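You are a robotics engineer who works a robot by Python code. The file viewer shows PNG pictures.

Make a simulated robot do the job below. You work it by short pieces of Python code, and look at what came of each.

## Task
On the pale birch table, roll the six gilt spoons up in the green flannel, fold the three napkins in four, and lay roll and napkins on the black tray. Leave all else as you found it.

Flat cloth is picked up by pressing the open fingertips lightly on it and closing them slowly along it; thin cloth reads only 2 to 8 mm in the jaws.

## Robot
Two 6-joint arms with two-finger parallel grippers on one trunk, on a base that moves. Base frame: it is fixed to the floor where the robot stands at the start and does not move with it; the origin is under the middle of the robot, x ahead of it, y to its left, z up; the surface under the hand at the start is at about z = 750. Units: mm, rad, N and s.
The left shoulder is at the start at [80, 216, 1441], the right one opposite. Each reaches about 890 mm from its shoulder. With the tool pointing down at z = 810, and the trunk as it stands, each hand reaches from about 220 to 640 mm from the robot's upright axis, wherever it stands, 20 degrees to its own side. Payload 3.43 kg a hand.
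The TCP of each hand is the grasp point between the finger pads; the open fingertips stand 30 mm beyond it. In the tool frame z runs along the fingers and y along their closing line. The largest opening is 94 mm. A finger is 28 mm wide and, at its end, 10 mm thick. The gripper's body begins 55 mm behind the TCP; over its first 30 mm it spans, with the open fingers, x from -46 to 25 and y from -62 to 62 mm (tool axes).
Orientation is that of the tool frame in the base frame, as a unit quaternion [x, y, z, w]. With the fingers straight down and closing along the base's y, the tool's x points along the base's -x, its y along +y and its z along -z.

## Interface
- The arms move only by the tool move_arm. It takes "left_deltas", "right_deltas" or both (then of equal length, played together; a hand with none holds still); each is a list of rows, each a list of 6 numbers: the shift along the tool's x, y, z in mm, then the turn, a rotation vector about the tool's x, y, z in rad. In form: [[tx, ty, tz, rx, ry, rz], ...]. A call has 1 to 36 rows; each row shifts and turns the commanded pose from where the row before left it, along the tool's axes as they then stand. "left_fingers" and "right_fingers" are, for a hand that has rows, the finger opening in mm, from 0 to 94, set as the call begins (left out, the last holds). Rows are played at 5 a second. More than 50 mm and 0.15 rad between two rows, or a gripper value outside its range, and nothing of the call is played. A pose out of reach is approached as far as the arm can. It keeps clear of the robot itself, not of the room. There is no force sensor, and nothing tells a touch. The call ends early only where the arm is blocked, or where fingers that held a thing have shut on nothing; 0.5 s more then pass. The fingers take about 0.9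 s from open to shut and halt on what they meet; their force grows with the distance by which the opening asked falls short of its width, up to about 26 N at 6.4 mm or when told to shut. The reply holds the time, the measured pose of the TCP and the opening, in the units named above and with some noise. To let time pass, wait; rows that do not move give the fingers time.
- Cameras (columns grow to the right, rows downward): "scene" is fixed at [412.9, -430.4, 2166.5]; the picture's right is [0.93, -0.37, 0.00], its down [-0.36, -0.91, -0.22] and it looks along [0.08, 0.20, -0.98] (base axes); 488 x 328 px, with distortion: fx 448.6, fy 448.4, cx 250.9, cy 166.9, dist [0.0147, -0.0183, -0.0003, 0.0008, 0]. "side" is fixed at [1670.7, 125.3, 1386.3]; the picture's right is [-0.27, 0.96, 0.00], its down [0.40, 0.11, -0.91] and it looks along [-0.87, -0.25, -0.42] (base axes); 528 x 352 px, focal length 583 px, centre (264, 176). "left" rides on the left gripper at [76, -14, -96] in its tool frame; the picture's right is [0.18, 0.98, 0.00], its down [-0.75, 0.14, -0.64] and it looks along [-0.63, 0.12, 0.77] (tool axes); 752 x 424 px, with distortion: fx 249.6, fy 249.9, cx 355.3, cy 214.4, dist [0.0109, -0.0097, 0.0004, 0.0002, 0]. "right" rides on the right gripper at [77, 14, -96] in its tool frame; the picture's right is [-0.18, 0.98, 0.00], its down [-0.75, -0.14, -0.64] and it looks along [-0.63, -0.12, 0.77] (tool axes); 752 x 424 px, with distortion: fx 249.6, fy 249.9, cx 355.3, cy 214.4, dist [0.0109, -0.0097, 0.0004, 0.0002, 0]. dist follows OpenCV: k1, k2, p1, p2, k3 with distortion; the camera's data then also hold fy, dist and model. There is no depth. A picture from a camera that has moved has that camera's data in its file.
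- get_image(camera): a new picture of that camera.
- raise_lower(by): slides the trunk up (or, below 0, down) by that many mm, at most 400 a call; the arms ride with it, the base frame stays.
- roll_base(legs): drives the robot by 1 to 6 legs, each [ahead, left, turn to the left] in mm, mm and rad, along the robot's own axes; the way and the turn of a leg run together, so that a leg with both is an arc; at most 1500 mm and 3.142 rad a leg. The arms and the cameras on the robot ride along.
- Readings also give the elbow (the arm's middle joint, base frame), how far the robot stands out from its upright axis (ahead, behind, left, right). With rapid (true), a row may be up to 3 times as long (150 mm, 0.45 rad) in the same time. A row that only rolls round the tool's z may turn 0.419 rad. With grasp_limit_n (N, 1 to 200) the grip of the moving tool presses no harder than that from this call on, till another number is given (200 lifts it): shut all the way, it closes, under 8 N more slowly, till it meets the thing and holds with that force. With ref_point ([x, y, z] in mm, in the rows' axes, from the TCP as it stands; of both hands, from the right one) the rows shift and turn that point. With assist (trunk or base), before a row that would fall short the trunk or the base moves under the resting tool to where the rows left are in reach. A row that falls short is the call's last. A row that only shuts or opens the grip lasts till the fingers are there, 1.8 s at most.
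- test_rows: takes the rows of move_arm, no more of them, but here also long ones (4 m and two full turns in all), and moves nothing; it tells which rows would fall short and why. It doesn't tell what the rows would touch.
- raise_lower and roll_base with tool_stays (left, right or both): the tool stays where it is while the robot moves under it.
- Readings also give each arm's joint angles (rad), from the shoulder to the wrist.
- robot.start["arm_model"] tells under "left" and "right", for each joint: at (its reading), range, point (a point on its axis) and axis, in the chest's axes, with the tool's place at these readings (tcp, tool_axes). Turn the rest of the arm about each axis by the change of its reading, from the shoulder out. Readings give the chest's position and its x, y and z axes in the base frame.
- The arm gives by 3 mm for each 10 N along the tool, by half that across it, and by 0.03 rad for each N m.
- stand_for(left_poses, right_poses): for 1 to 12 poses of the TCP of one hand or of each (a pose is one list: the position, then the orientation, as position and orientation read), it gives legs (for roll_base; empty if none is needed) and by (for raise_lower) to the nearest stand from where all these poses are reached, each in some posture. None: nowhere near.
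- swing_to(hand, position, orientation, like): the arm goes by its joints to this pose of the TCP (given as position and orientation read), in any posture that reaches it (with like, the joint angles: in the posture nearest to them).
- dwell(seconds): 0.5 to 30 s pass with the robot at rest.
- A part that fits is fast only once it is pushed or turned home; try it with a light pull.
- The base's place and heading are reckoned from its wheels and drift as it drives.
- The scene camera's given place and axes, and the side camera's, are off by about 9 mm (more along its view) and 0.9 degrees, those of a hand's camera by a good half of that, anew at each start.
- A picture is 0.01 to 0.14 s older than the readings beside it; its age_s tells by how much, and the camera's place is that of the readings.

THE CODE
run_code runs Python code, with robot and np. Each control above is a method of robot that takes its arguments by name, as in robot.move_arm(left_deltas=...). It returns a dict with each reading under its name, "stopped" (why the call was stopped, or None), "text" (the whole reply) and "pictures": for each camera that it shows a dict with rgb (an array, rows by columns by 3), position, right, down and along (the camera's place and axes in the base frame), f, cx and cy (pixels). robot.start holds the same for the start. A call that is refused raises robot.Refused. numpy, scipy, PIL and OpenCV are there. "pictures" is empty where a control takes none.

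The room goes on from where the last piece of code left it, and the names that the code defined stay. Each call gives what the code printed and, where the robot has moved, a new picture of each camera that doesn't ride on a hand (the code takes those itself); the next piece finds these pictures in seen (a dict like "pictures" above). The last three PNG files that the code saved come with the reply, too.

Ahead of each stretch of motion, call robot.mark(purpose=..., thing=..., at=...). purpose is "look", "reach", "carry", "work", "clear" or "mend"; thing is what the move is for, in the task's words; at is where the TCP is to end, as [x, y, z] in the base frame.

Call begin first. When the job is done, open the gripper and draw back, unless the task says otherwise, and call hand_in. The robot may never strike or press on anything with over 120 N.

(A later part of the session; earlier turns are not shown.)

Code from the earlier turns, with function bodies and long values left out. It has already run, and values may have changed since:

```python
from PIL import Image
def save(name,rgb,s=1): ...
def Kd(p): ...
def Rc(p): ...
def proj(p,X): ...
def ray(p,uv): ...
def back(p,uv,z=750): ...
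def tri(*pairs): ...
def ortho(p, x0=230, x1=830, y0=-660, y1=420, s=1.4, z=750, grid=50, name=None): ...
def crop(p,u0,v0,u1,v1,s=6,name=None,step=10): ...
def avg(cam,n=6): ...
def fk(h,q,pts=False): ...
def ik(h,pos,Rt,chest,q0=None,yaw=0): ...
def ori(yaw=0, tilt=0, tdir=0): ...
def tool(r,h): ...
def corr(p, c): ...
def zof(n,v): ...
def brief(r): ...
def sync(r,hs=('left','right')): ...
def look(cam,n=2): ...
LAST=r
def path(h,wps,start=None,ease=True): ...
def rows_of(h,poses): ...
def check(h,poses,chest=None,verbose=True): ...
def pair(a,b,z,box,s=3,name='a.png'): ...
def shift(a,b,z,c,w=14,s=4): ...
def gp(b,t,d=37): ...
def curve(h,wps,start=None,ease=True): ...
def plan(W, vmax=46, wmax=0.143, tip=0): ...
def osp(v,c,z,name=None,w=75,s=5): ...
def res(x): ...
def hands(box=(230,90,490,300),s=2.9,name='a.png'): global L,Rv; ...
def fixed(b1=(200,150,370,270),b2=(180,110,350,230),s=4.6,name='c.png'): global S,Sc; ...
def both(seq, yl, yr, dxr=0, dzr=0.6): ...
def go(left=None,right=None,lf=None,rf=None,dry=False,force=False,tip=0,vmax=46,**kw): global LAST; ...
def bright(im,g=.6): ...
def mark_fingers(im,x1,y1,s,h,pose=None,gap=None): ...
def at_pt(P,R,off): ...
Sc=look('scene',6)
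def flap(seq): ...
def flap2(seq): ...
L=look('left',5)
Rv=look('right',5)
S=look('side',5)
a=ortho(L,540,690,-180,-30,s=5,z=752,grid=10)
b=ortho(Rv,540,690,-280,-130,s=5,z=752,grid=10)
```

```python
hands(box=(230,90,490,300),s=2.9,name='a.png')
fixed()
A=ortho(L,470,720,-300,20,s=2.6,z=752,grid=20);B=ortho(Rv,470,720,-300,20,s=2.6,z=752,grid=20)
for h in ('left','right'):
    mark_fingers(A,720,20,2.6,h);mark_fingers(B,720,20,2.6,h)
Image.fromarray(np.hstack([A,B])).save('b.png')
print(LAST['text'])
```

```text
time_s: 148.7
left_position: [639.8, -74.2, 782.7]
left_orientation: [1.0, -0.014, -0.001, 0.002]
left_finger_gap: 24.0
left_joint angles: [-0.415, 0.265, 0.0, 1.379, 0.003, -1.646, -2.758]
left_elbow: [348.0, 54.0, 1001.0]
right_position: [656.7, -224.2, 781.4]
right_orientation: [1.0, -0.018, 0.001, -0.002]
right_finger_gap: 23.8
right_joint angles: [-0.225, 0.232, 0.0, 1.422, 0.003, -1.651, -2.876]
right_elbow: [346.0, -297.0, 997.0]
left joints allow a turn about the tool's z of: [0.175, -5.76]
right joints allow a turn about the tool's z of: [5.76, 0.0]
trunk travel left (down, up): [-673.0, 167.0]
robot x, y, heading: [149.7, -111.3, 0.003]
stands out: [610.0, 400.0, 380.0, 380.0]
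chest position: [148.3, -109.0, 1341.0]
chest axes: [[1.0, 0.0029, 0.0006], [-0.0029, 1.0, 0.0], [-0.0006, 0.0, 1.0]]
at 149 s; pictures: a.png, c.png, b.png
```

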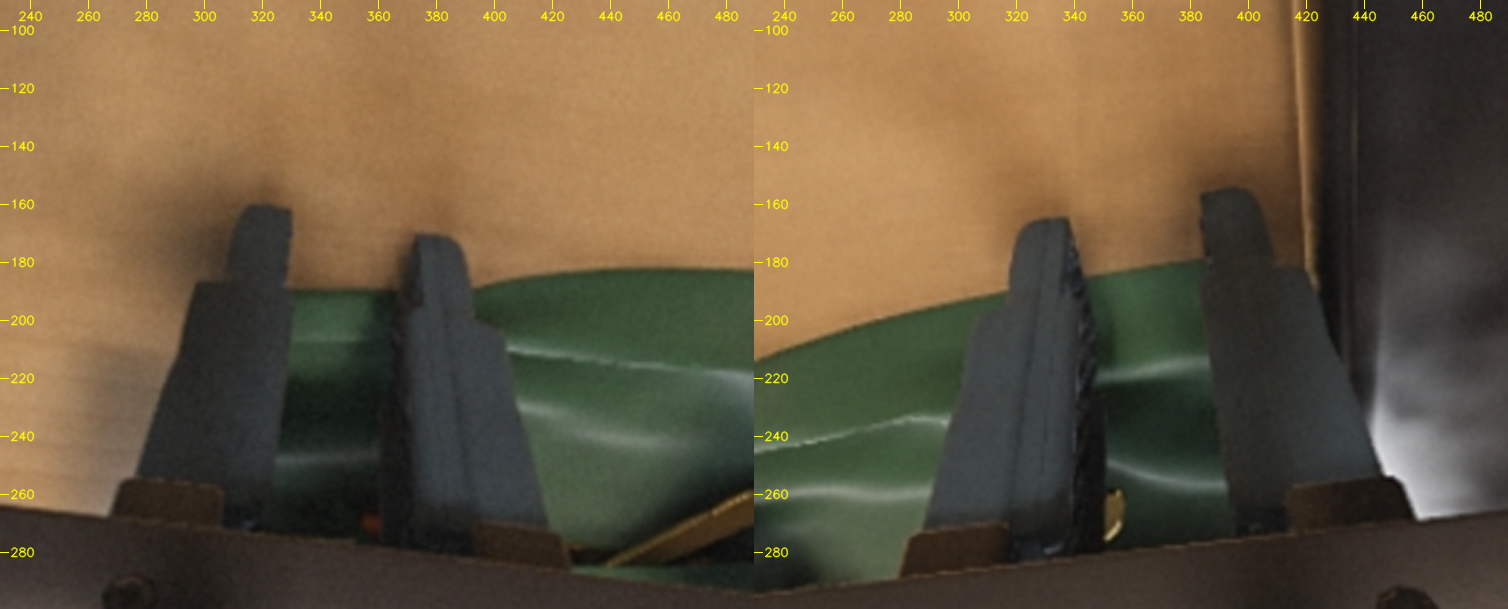

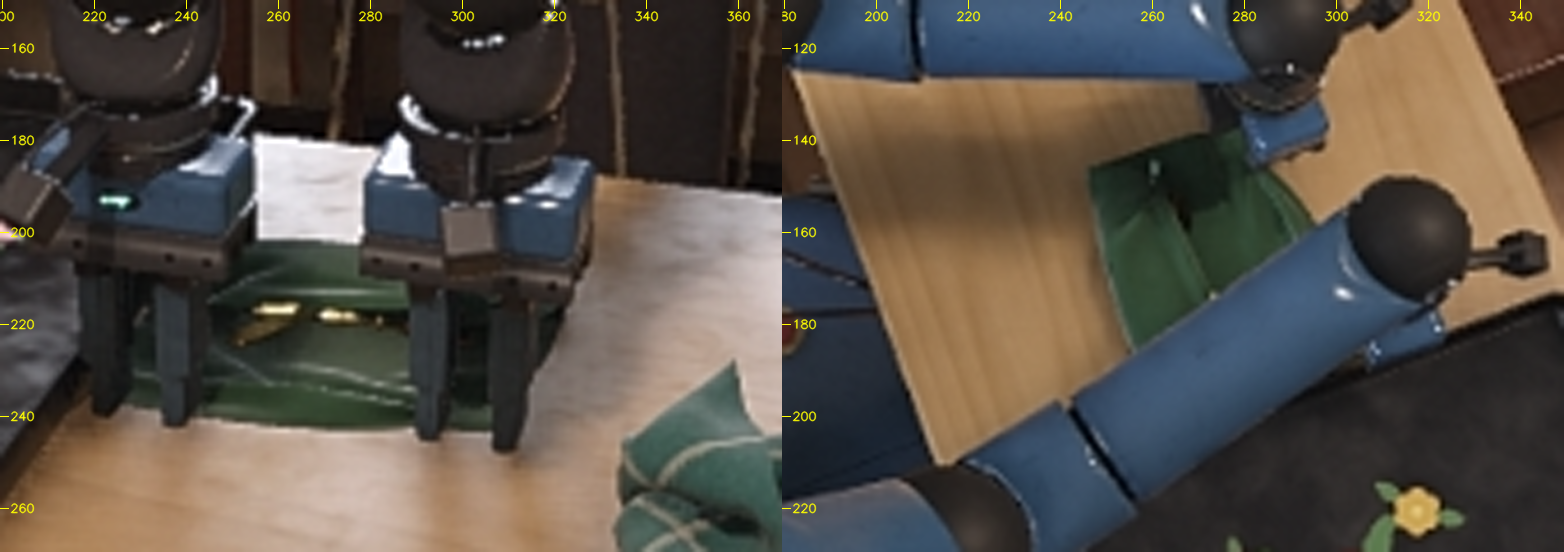

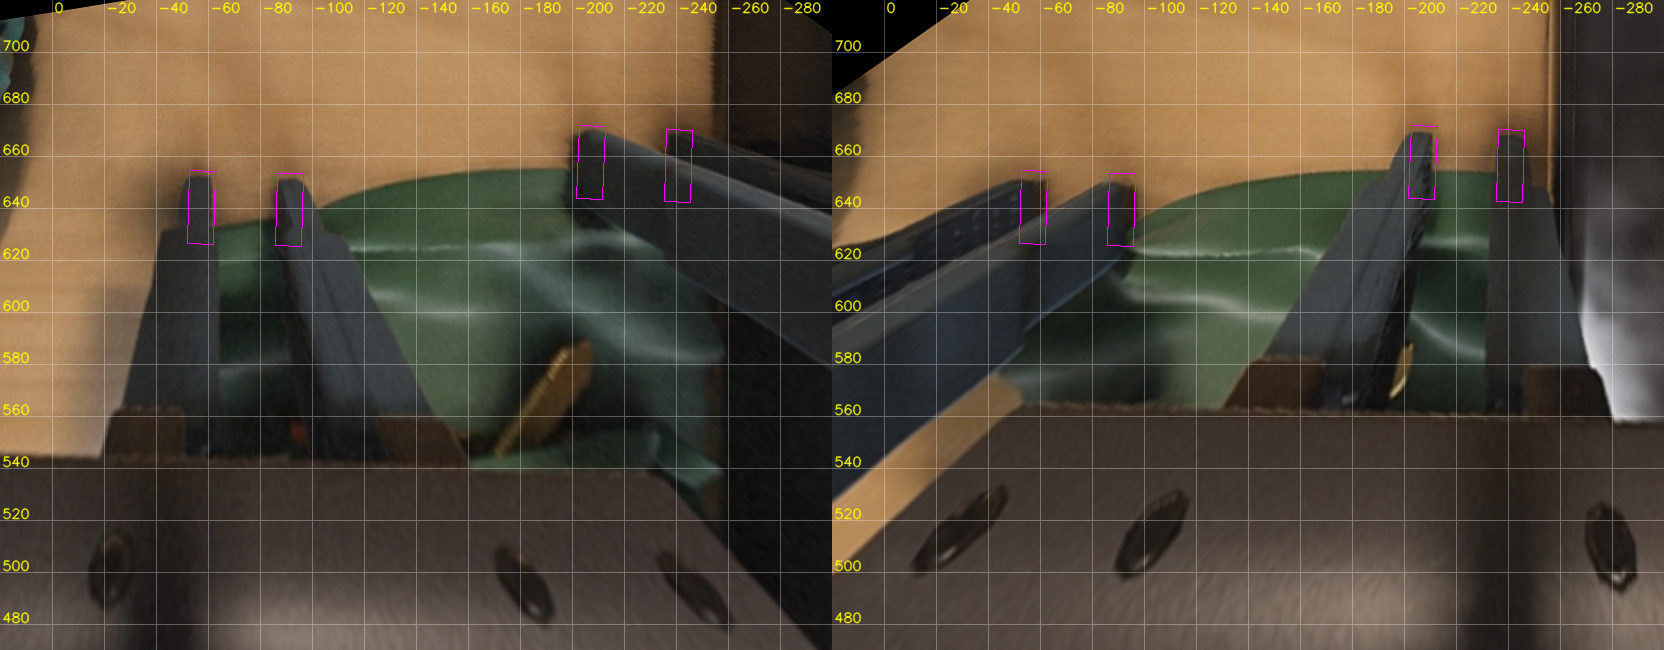

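```python
robot.mark(purpose='reach',thing='green flannel (far corners)',at=[640,-81,781])
go(left=[([640,-81,781.2],None,9)],right=[([658,-217.5,780.6],None,9)],lf=0,rf=0,grasp_limit_n=7)
print(LAST['left_finger_gap'],LAST['right_finger_gap'])
hands(name='a.png')
```

```text
left rows 9 max step 1 turn 0.000 ik err 0.0 margin 0.24 dq 0.01 elbow z 1001 [-0.43  0.28  1.36 -0.   -1.64 -2.75]
right rows 9 max step 1 turn 0.000 ik err 0.0 margin 0.12 dq 0.01 elbow z 998 [-0.24  0.24  1.4   0.   -1.65 -2.86]
t=152.6 stop=None | l [639.9, -80.4, 782.6] gap 2.0 err [-0.1, 0.6, 1.4] 0.001 | r [657.5, -218.1, 781.4] gap 1.8 err [-0.5, -0.6, 0.8] 0.006
2.0 1.8
at 153 s; pictures: scene, side, a.png
```

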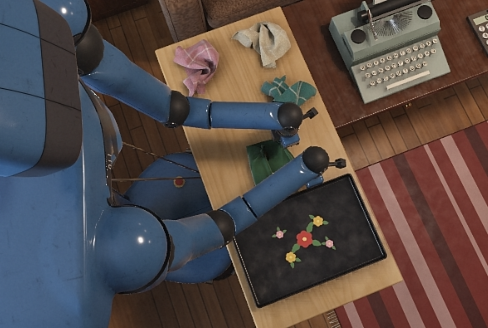

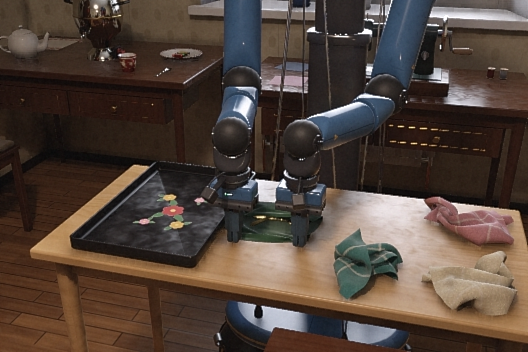

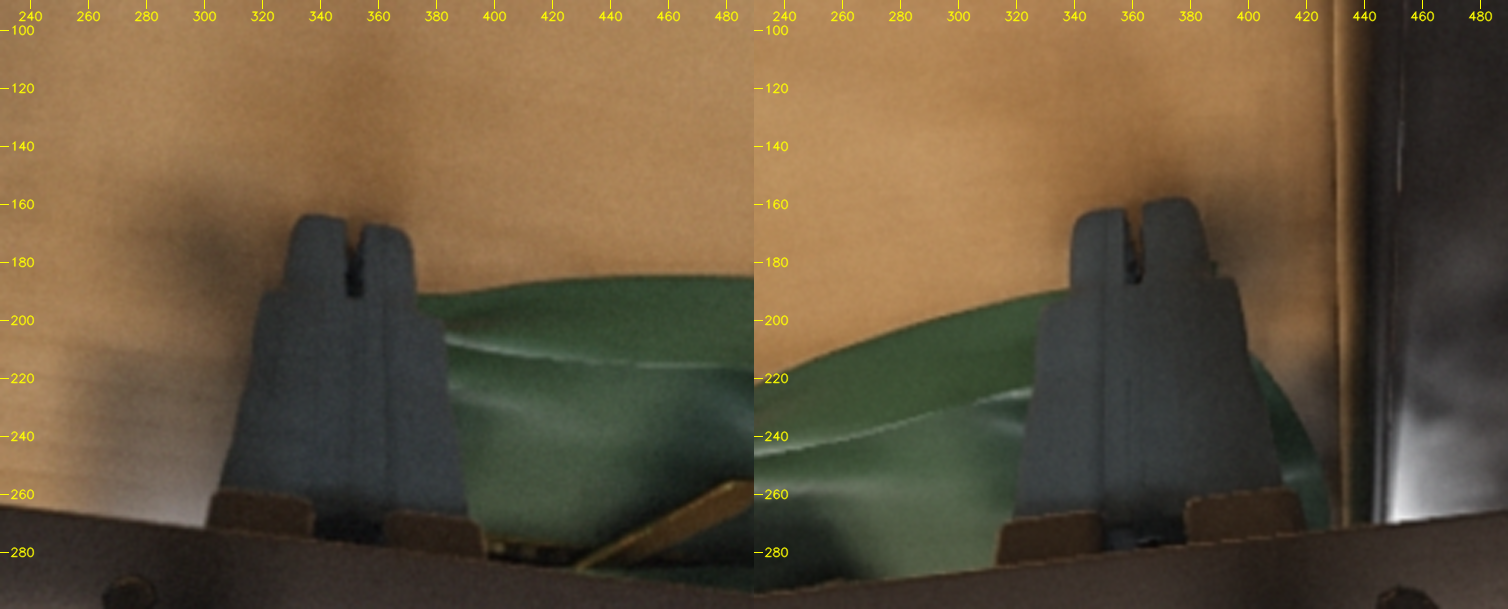

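```python
robot.mark(purpose='work',thing='green flannel (roll the far end over the spoons)',at=[636,-79,825])
go(left=[([640,-80,795],None,2),([636,-78,825],None,3)],right=[([655,-218,795],None,2),([640,-220,825],None,3)])
hands(box=(200,90,520,330),s=2.4,name='a.png');fixed()
```

```text
t=154.0 stop=None | l [635.2, -78.1, 825.5] gap 2.0 err [-0.8, -0.1, 0.5] 0.002 | r [639.2, -219.5, 825.0] gap 1.8 err [-0.8, 0.5, 0.0] 0.007
at 154 s; pictures: scene, side, a.png, c.png
```

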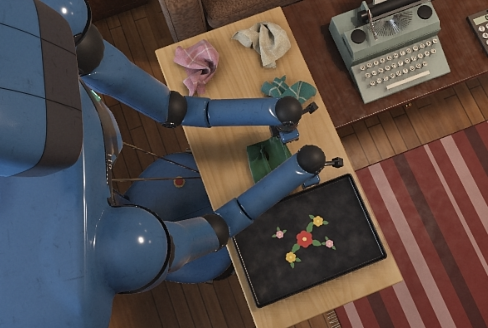

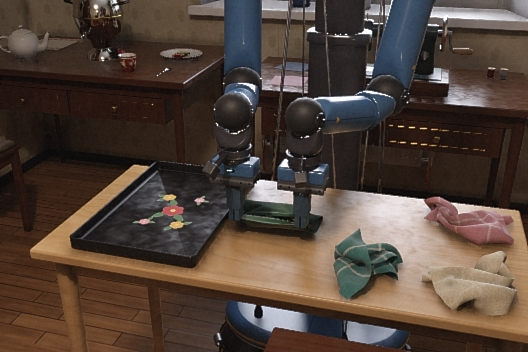

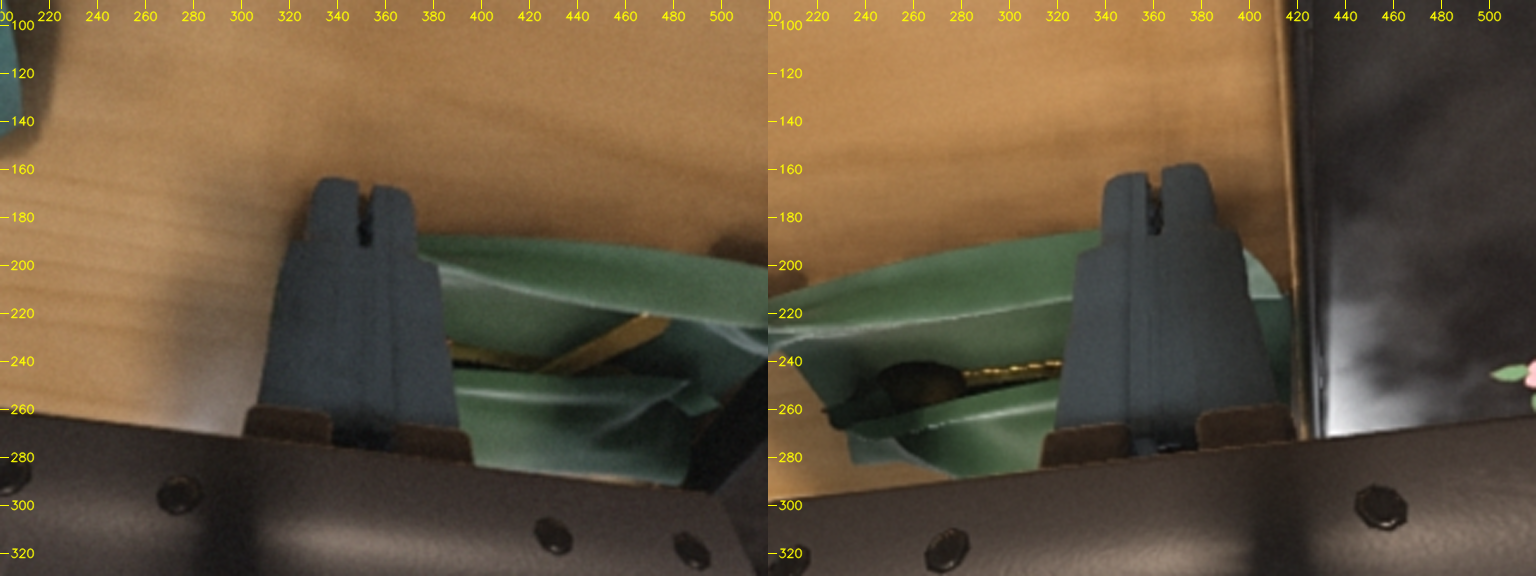

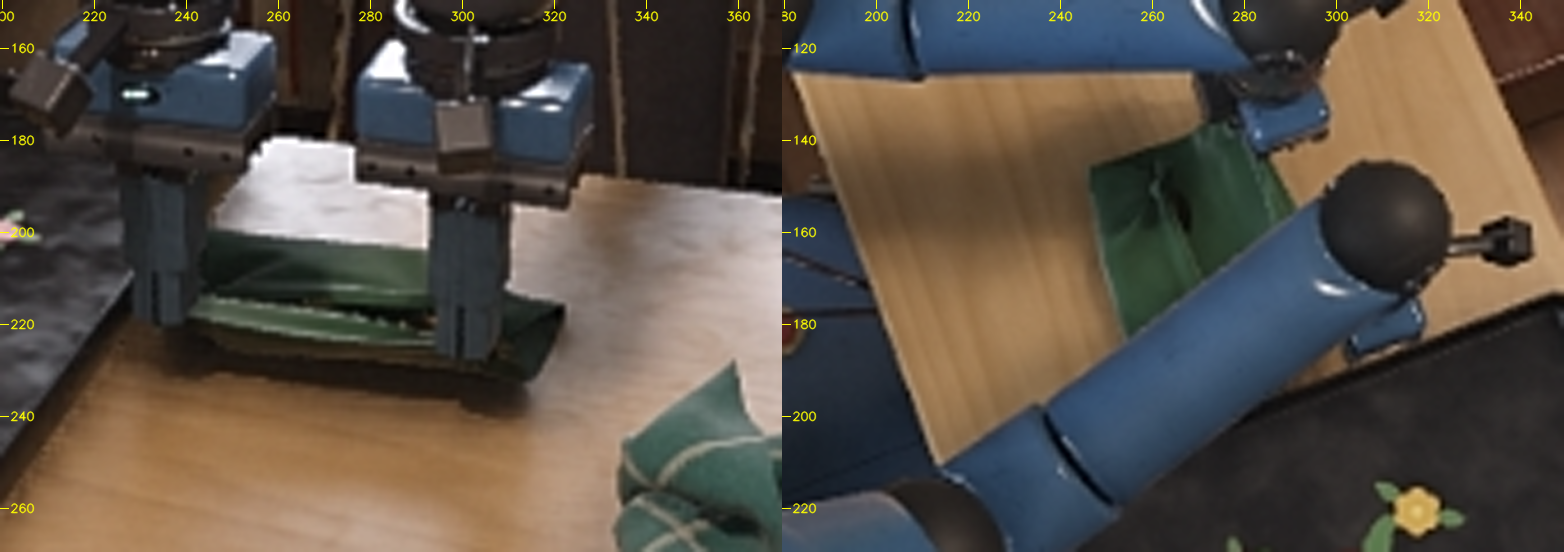

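```python
OE=[-5,0,30]
def tail(seq,yc=-149,dxl=0,dzl=0):
    l=[];r_=[]
    for x,z,hw,yw,t,n in seq:
        R1=ori(-182+yw,t,-2);R2=ori(178-yw,t,-2)
        l.append((at_pt([x+dxl,yc+hw,z+dzl],R1,OE),R1,n));r_.append((at_pt([x-dxl,yc-hw,z],R2,OE),R2,n))
    return dict(left=l,right=r_)
a=tail([(622,815,72,50,4,7),(595,838,73,102,12,7)],dxl=0)
go(**a)
hands(box=(200,90,560,330),s=2.1,name='a.png');fixed()
```

```text
left rows 15 max step 7 turn 0.143 ik err 0.2 margin 0.21 dq 0.15 elbow z 981 [-0.51  0.05  1.91 -0.1  -1.77 -0.92]
right rows 15 max step 7 turn 0.143 ik err 0.2 margin 0.18 dq 0.15 elbow z 977 [-0.3  -0.04  2.01 -0.07 -1.77 -1.04]
t=157.5 stop=None | l [587.5, -71.8, 867.4] gap 2.0 err [-0.4, -0.9, 0.3] 0.008 | r [587.1, -225.4, 866.8] gap 1.8 err [-0.5, 1.2, -0.3] 0.006
at 157 s; pictures: scene, side, a.png, c.png
```

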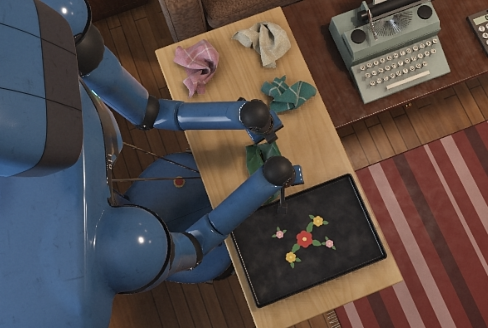

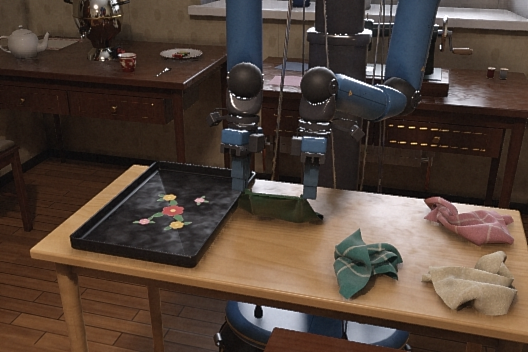

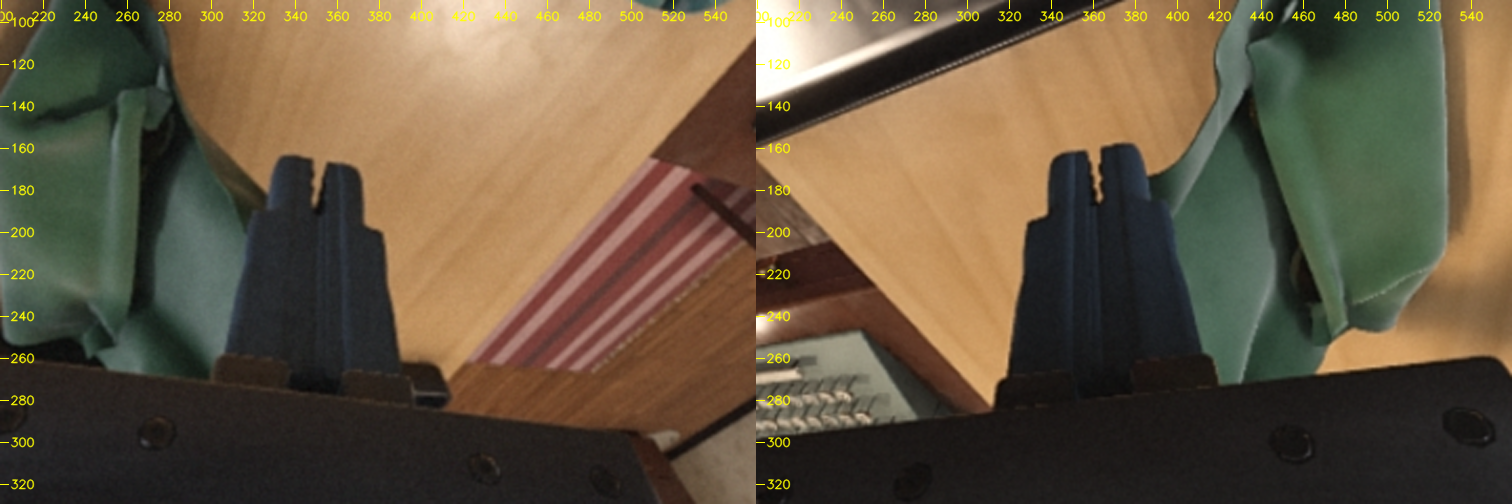

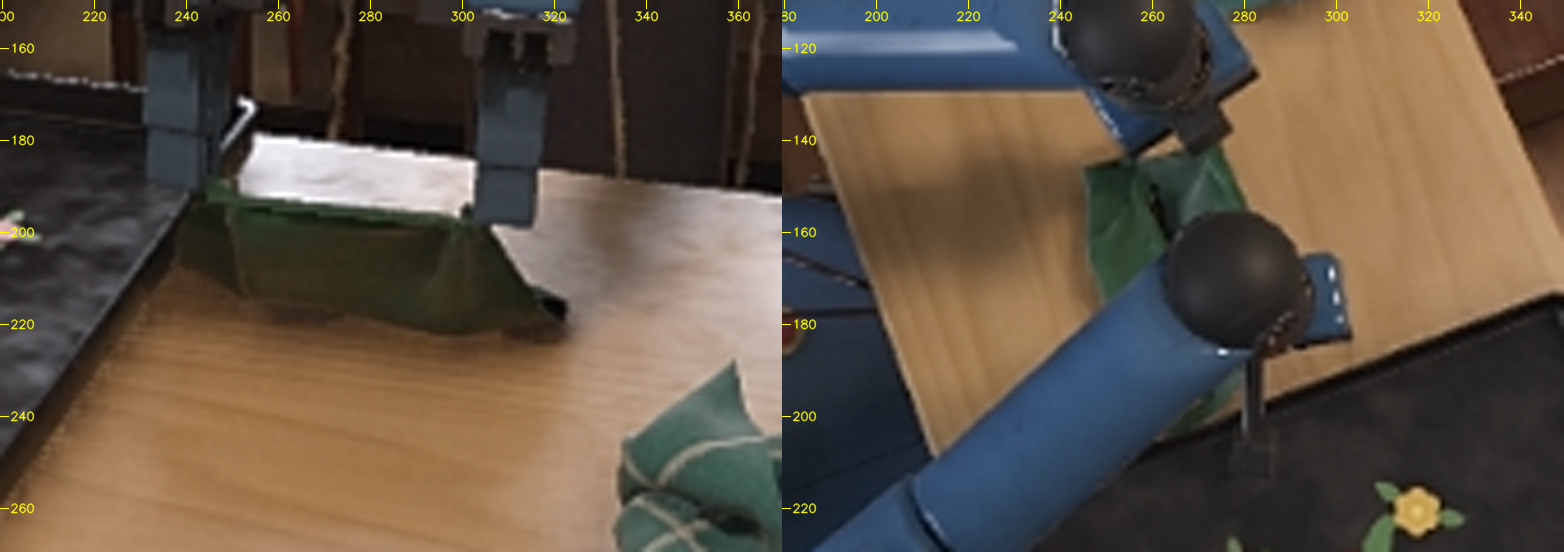

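```python
Image.fromarray(np.hstack([crop(L,130,20,400,290,2.8,step=20),crop(Rv,330,20,600,290,2.8,step=20)])).save('a.png')
A=ortho(L,460,640,-290,-10,s=2.9,z=765,grid=20);B=ortho(Rv,460,640,-290,-10,s=2.9,z=765,grid=20)
Image.fromarray(np.hstack([bright(A,.7),bright(B,.7)])).save('b.png')
```

```text
at 157 s; pictures: a.png, b.png
```

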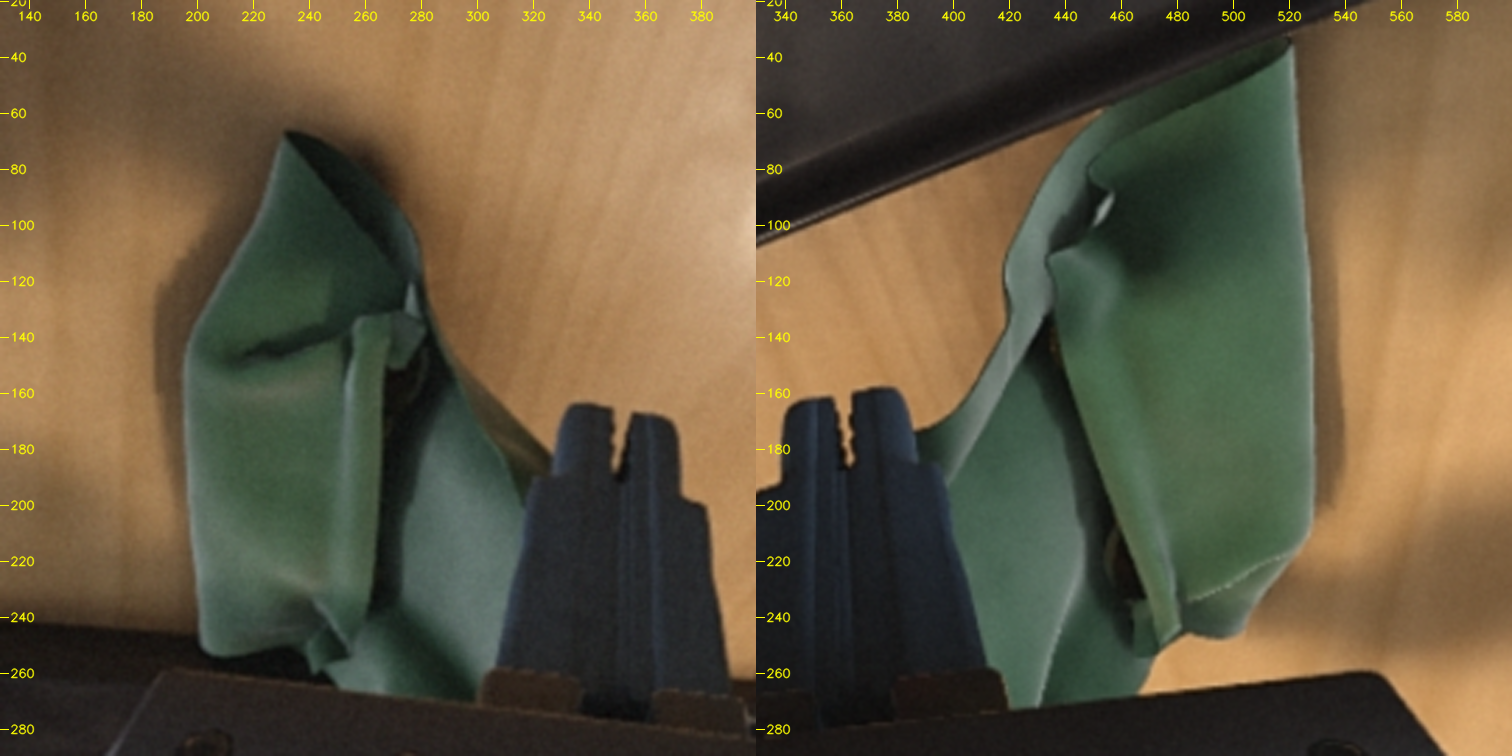

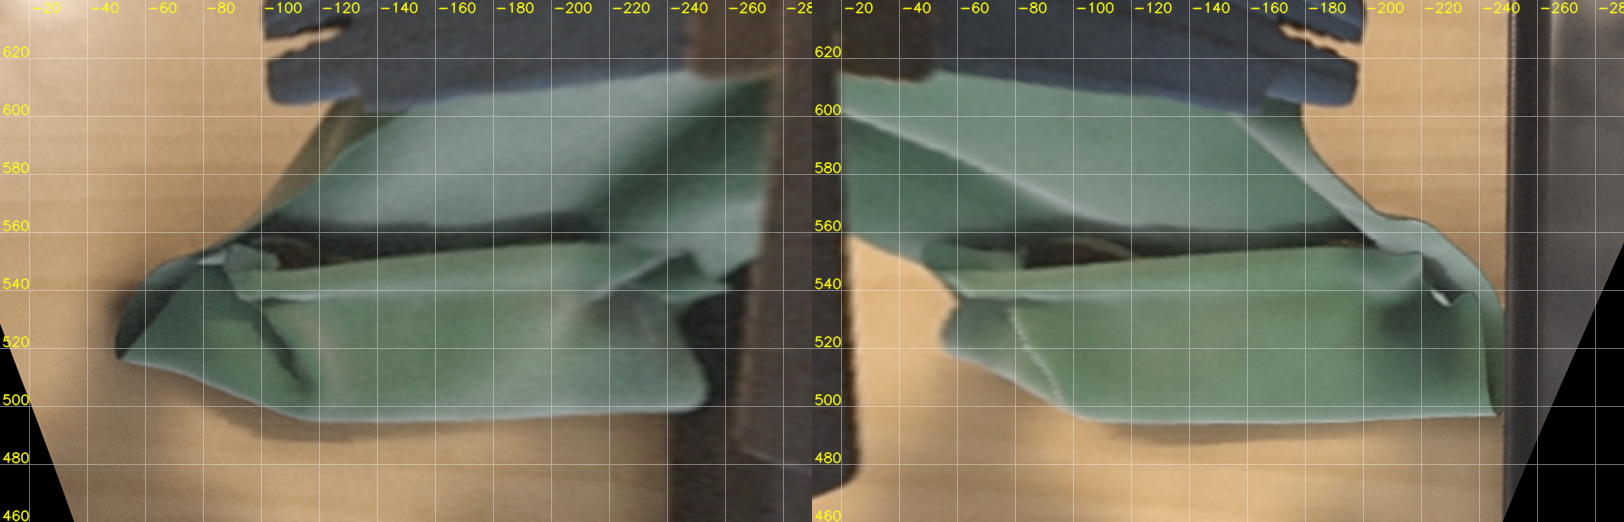

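```python
robot.mark(purpose='work',thing='green flannel (roll the far end over the spoons)',at=[500,-72,855])
a=tail([(572,849,73,102,16,3),(545,850,73,102,18,3),(518,841,73,102,18,3),(498,825,73,102,18,3)],dxl=0)
go(**a)
hands(box=(200,60,560,300),s=2.1,name='a.png');fixed()
A=ortho(L,440,620,-290,-10,s=2.9,z=765,grid=20);B=ortho(Rv,440,620,-290,-10,s=2.9,z=765,grid=20)
Image.fromarray(np.hstack([bright(A,.7),bright(B,.7)])).save('b.png')
```

```text
left rows 12 max step 11 turn 0.030 ik err 0.2 margin 0.24 dq 0.05 elbow z 977 [-0.73 -0.24  2.14 -0.2  -1.66 -0.71]
right rows 12 max step 11 turn 0.030 ik err 0.2 margin 0.24 dq 0.05 elbow z 977 [-0.47 -0.37  2.24 -0.15 -1.59 -0.88]
t=160.3 stop=None | l [487.9, -71.8, 853.6] gap 2.0 err [-0.0, -1.0, 0.4] 0.011 | r [487.5, -225.8, 853.3] gap 1.8 err [-0.1, 0.7, 0.1] 0.010
at 160 s; pictures: scene, side, a.png, c.png, b.png
```

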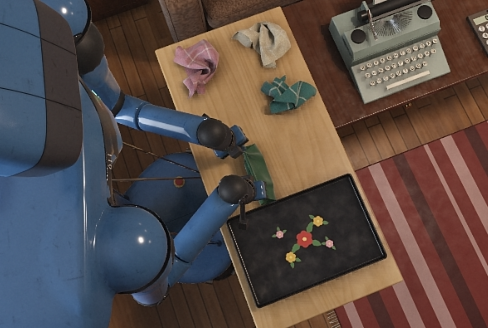

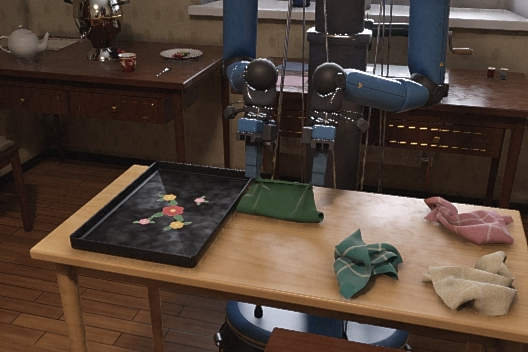

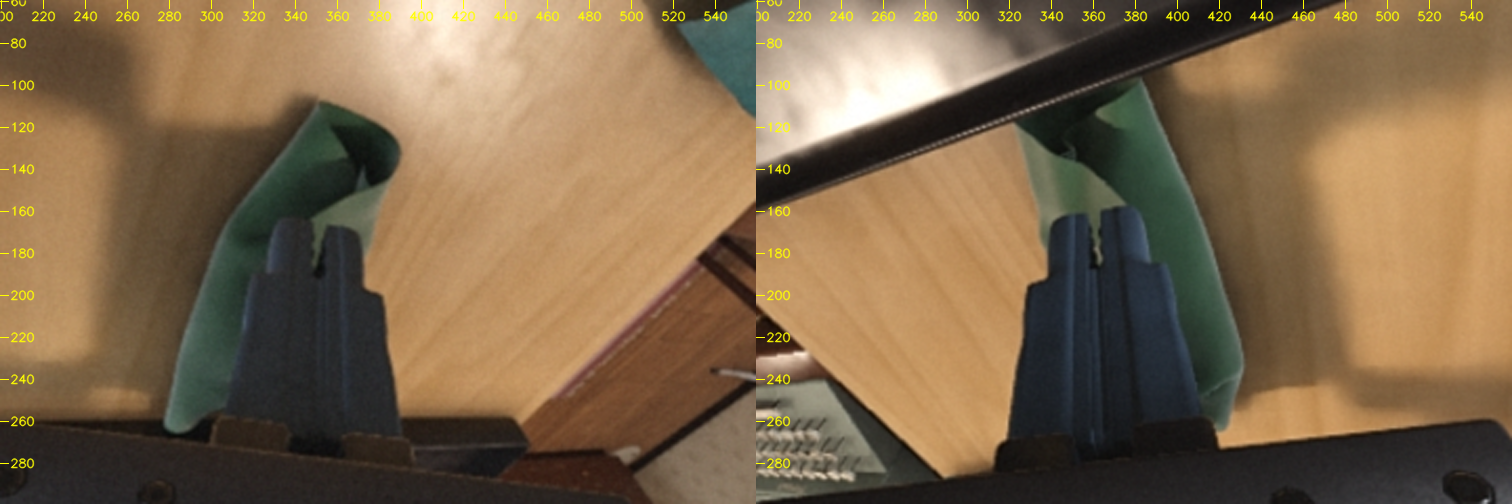

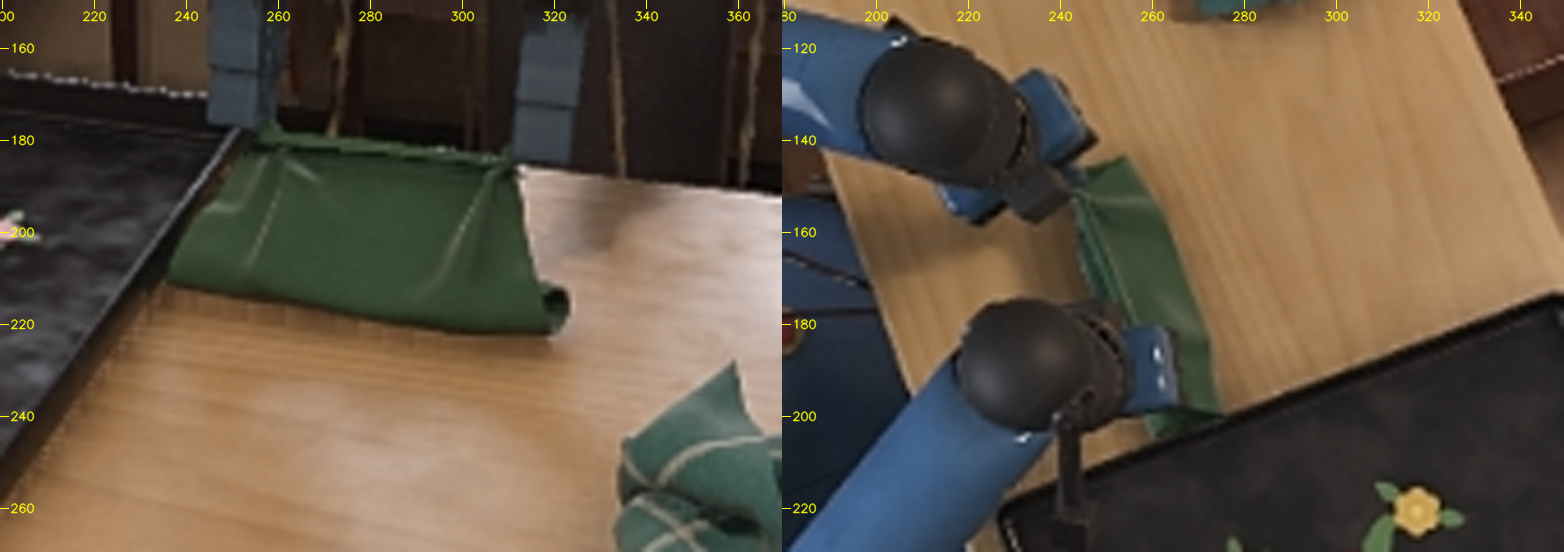

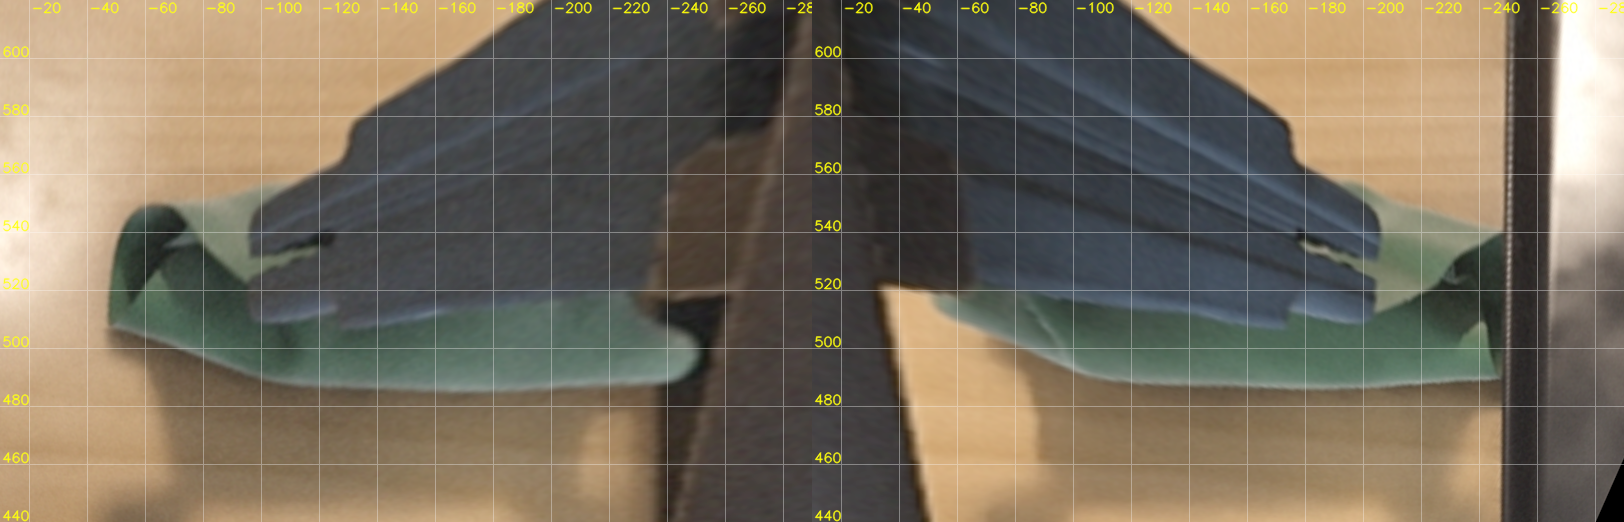

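```python
A=ortho(Sc,440,620,-290,-10,s=2.9,z=765,grid=20);B=ortho(S,440,620,-290,-10,s=2.9,z=752,grid=20)
Image.fromarray(np.hstack([bright(A,.7),bright(B,.7)])).save('b.png')
Image.fromarray(np.hstack([crop(L,270,90,420,270,5,step=10),crop(Rv,300,85,450,265,5,step=10)])).save('a.png')
print(L['position'],Rv['position'])
```

```text
[431.23349197  11.12544178 940.88027549] [ 431.08955581 -297.52849778  936.80258354]
at 160 s; pictures: b.png, a.png
```

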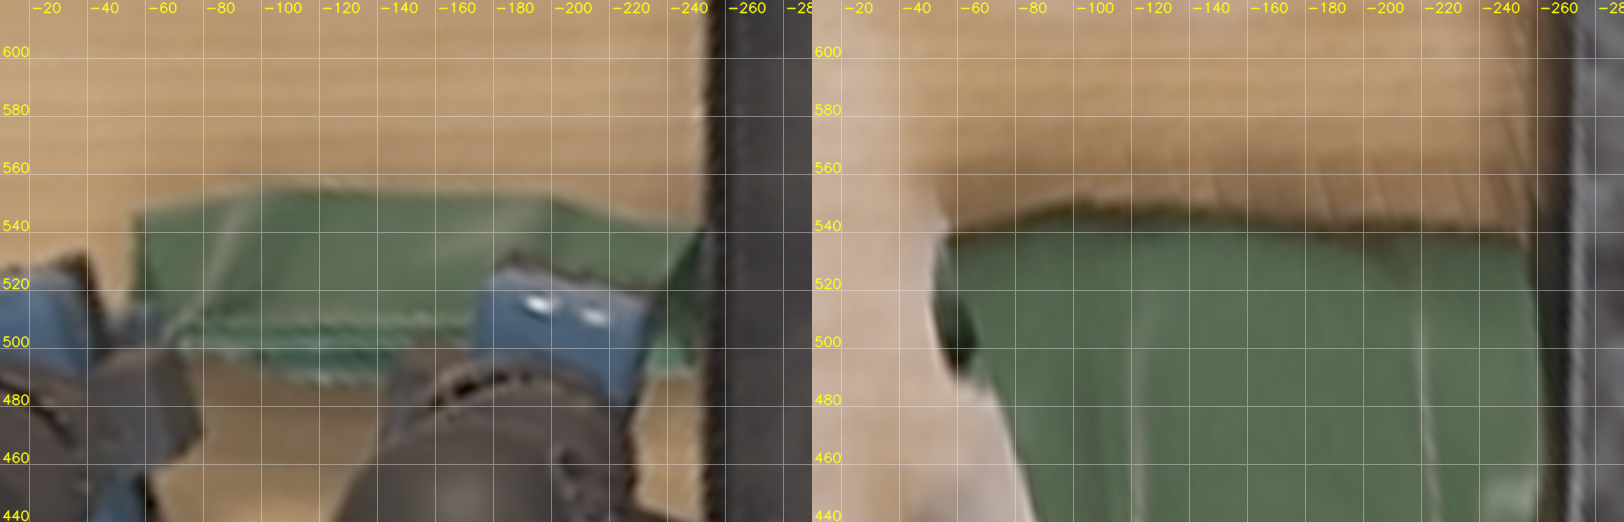

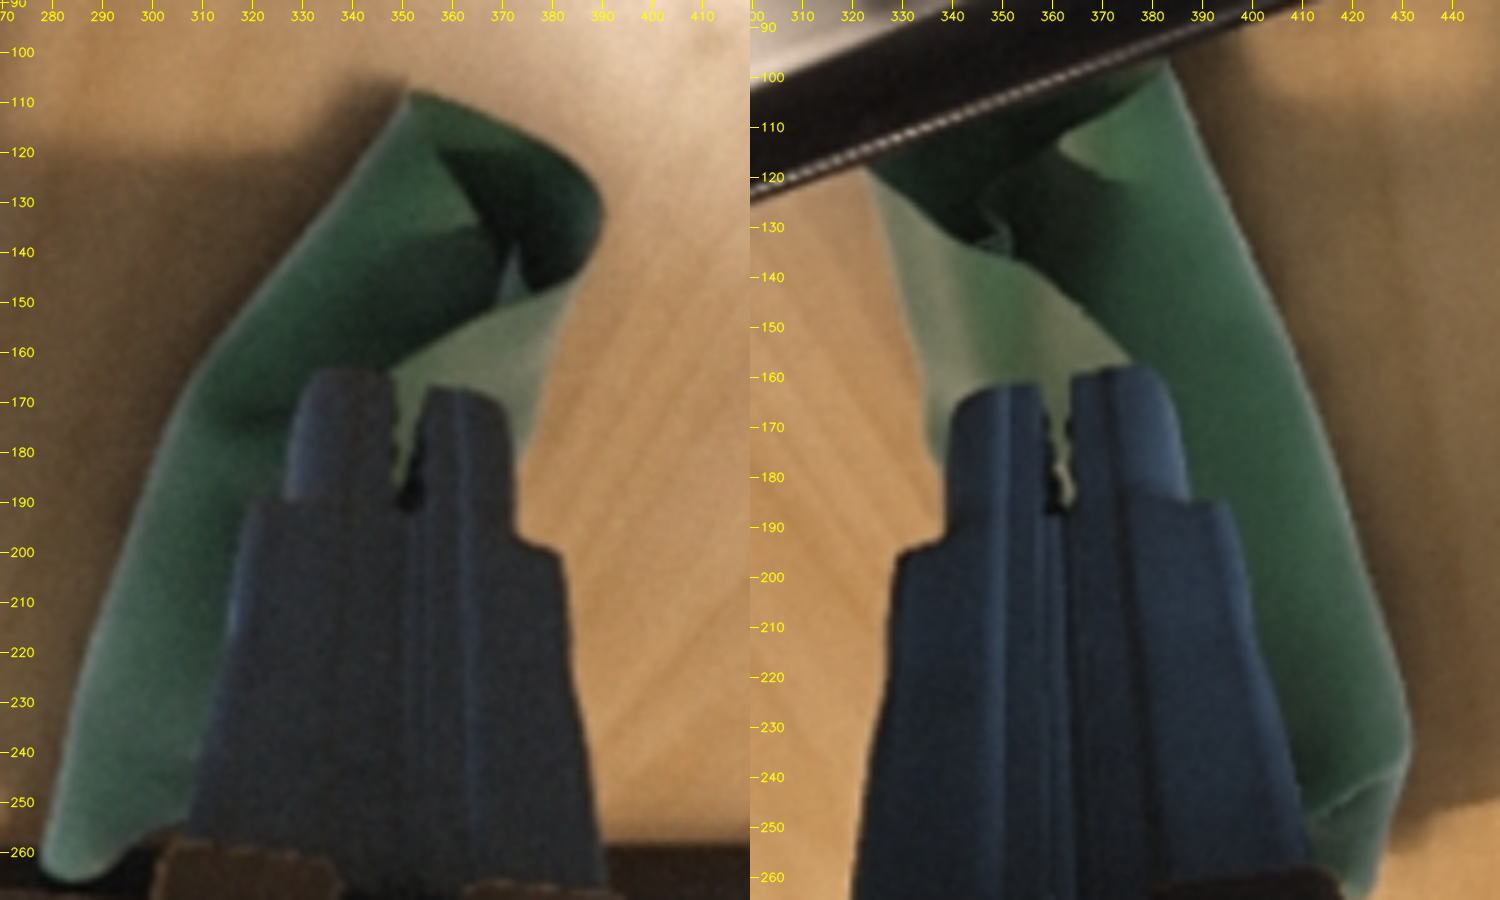

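```python
robot.mark(purpose='work',thing='green flannel (roll the far end over the spoons)',at=[464,-72,795])
a=tail([(484,808,73,102,18,3),(474,788,73,102,18,3),(473,768,73,102,18,4)],dxl=1.5)
go(**a)
hands(box=(240,60,520,280),s=2.7,name='a.png');fixed()
A=ortho(L,440,620,-290,-10,s=2.9,z=765,grid=20);B=ortho(Sc,440,620,-290,-10,s=2.9,z=765,grid=20)
Image.fromarray(np.hstack([bright(A,.7),bright(B,.7)])).save('b.png')
```

```text
left rows 10 max step 9 turn 0.000 ik err 0.1 margin 0.36 dq 0.02 elbow z 980 [-0.8  -0.3   2.01 -0.21 -1.48 -0.61]
right rows 10 max step 9 turn 0.000 ik err 0.2 margin 0.33 dq 0.03 elbow z 990 [-0.53 -0.45  2.11 -0.17 -1.4  -0.78]
t=162.6 stop=None | l [463.9, -72.0, 797.4] gap 2.0 err [-0.5, -1.2, 1.2] 0.011 | r [460.7, -225.4, 796.5] gap 1.8 err [-0.4, 1.1, 0.3] 0.010
at 163 s; pictures: scene, side, a.png, c.png, b.png
```

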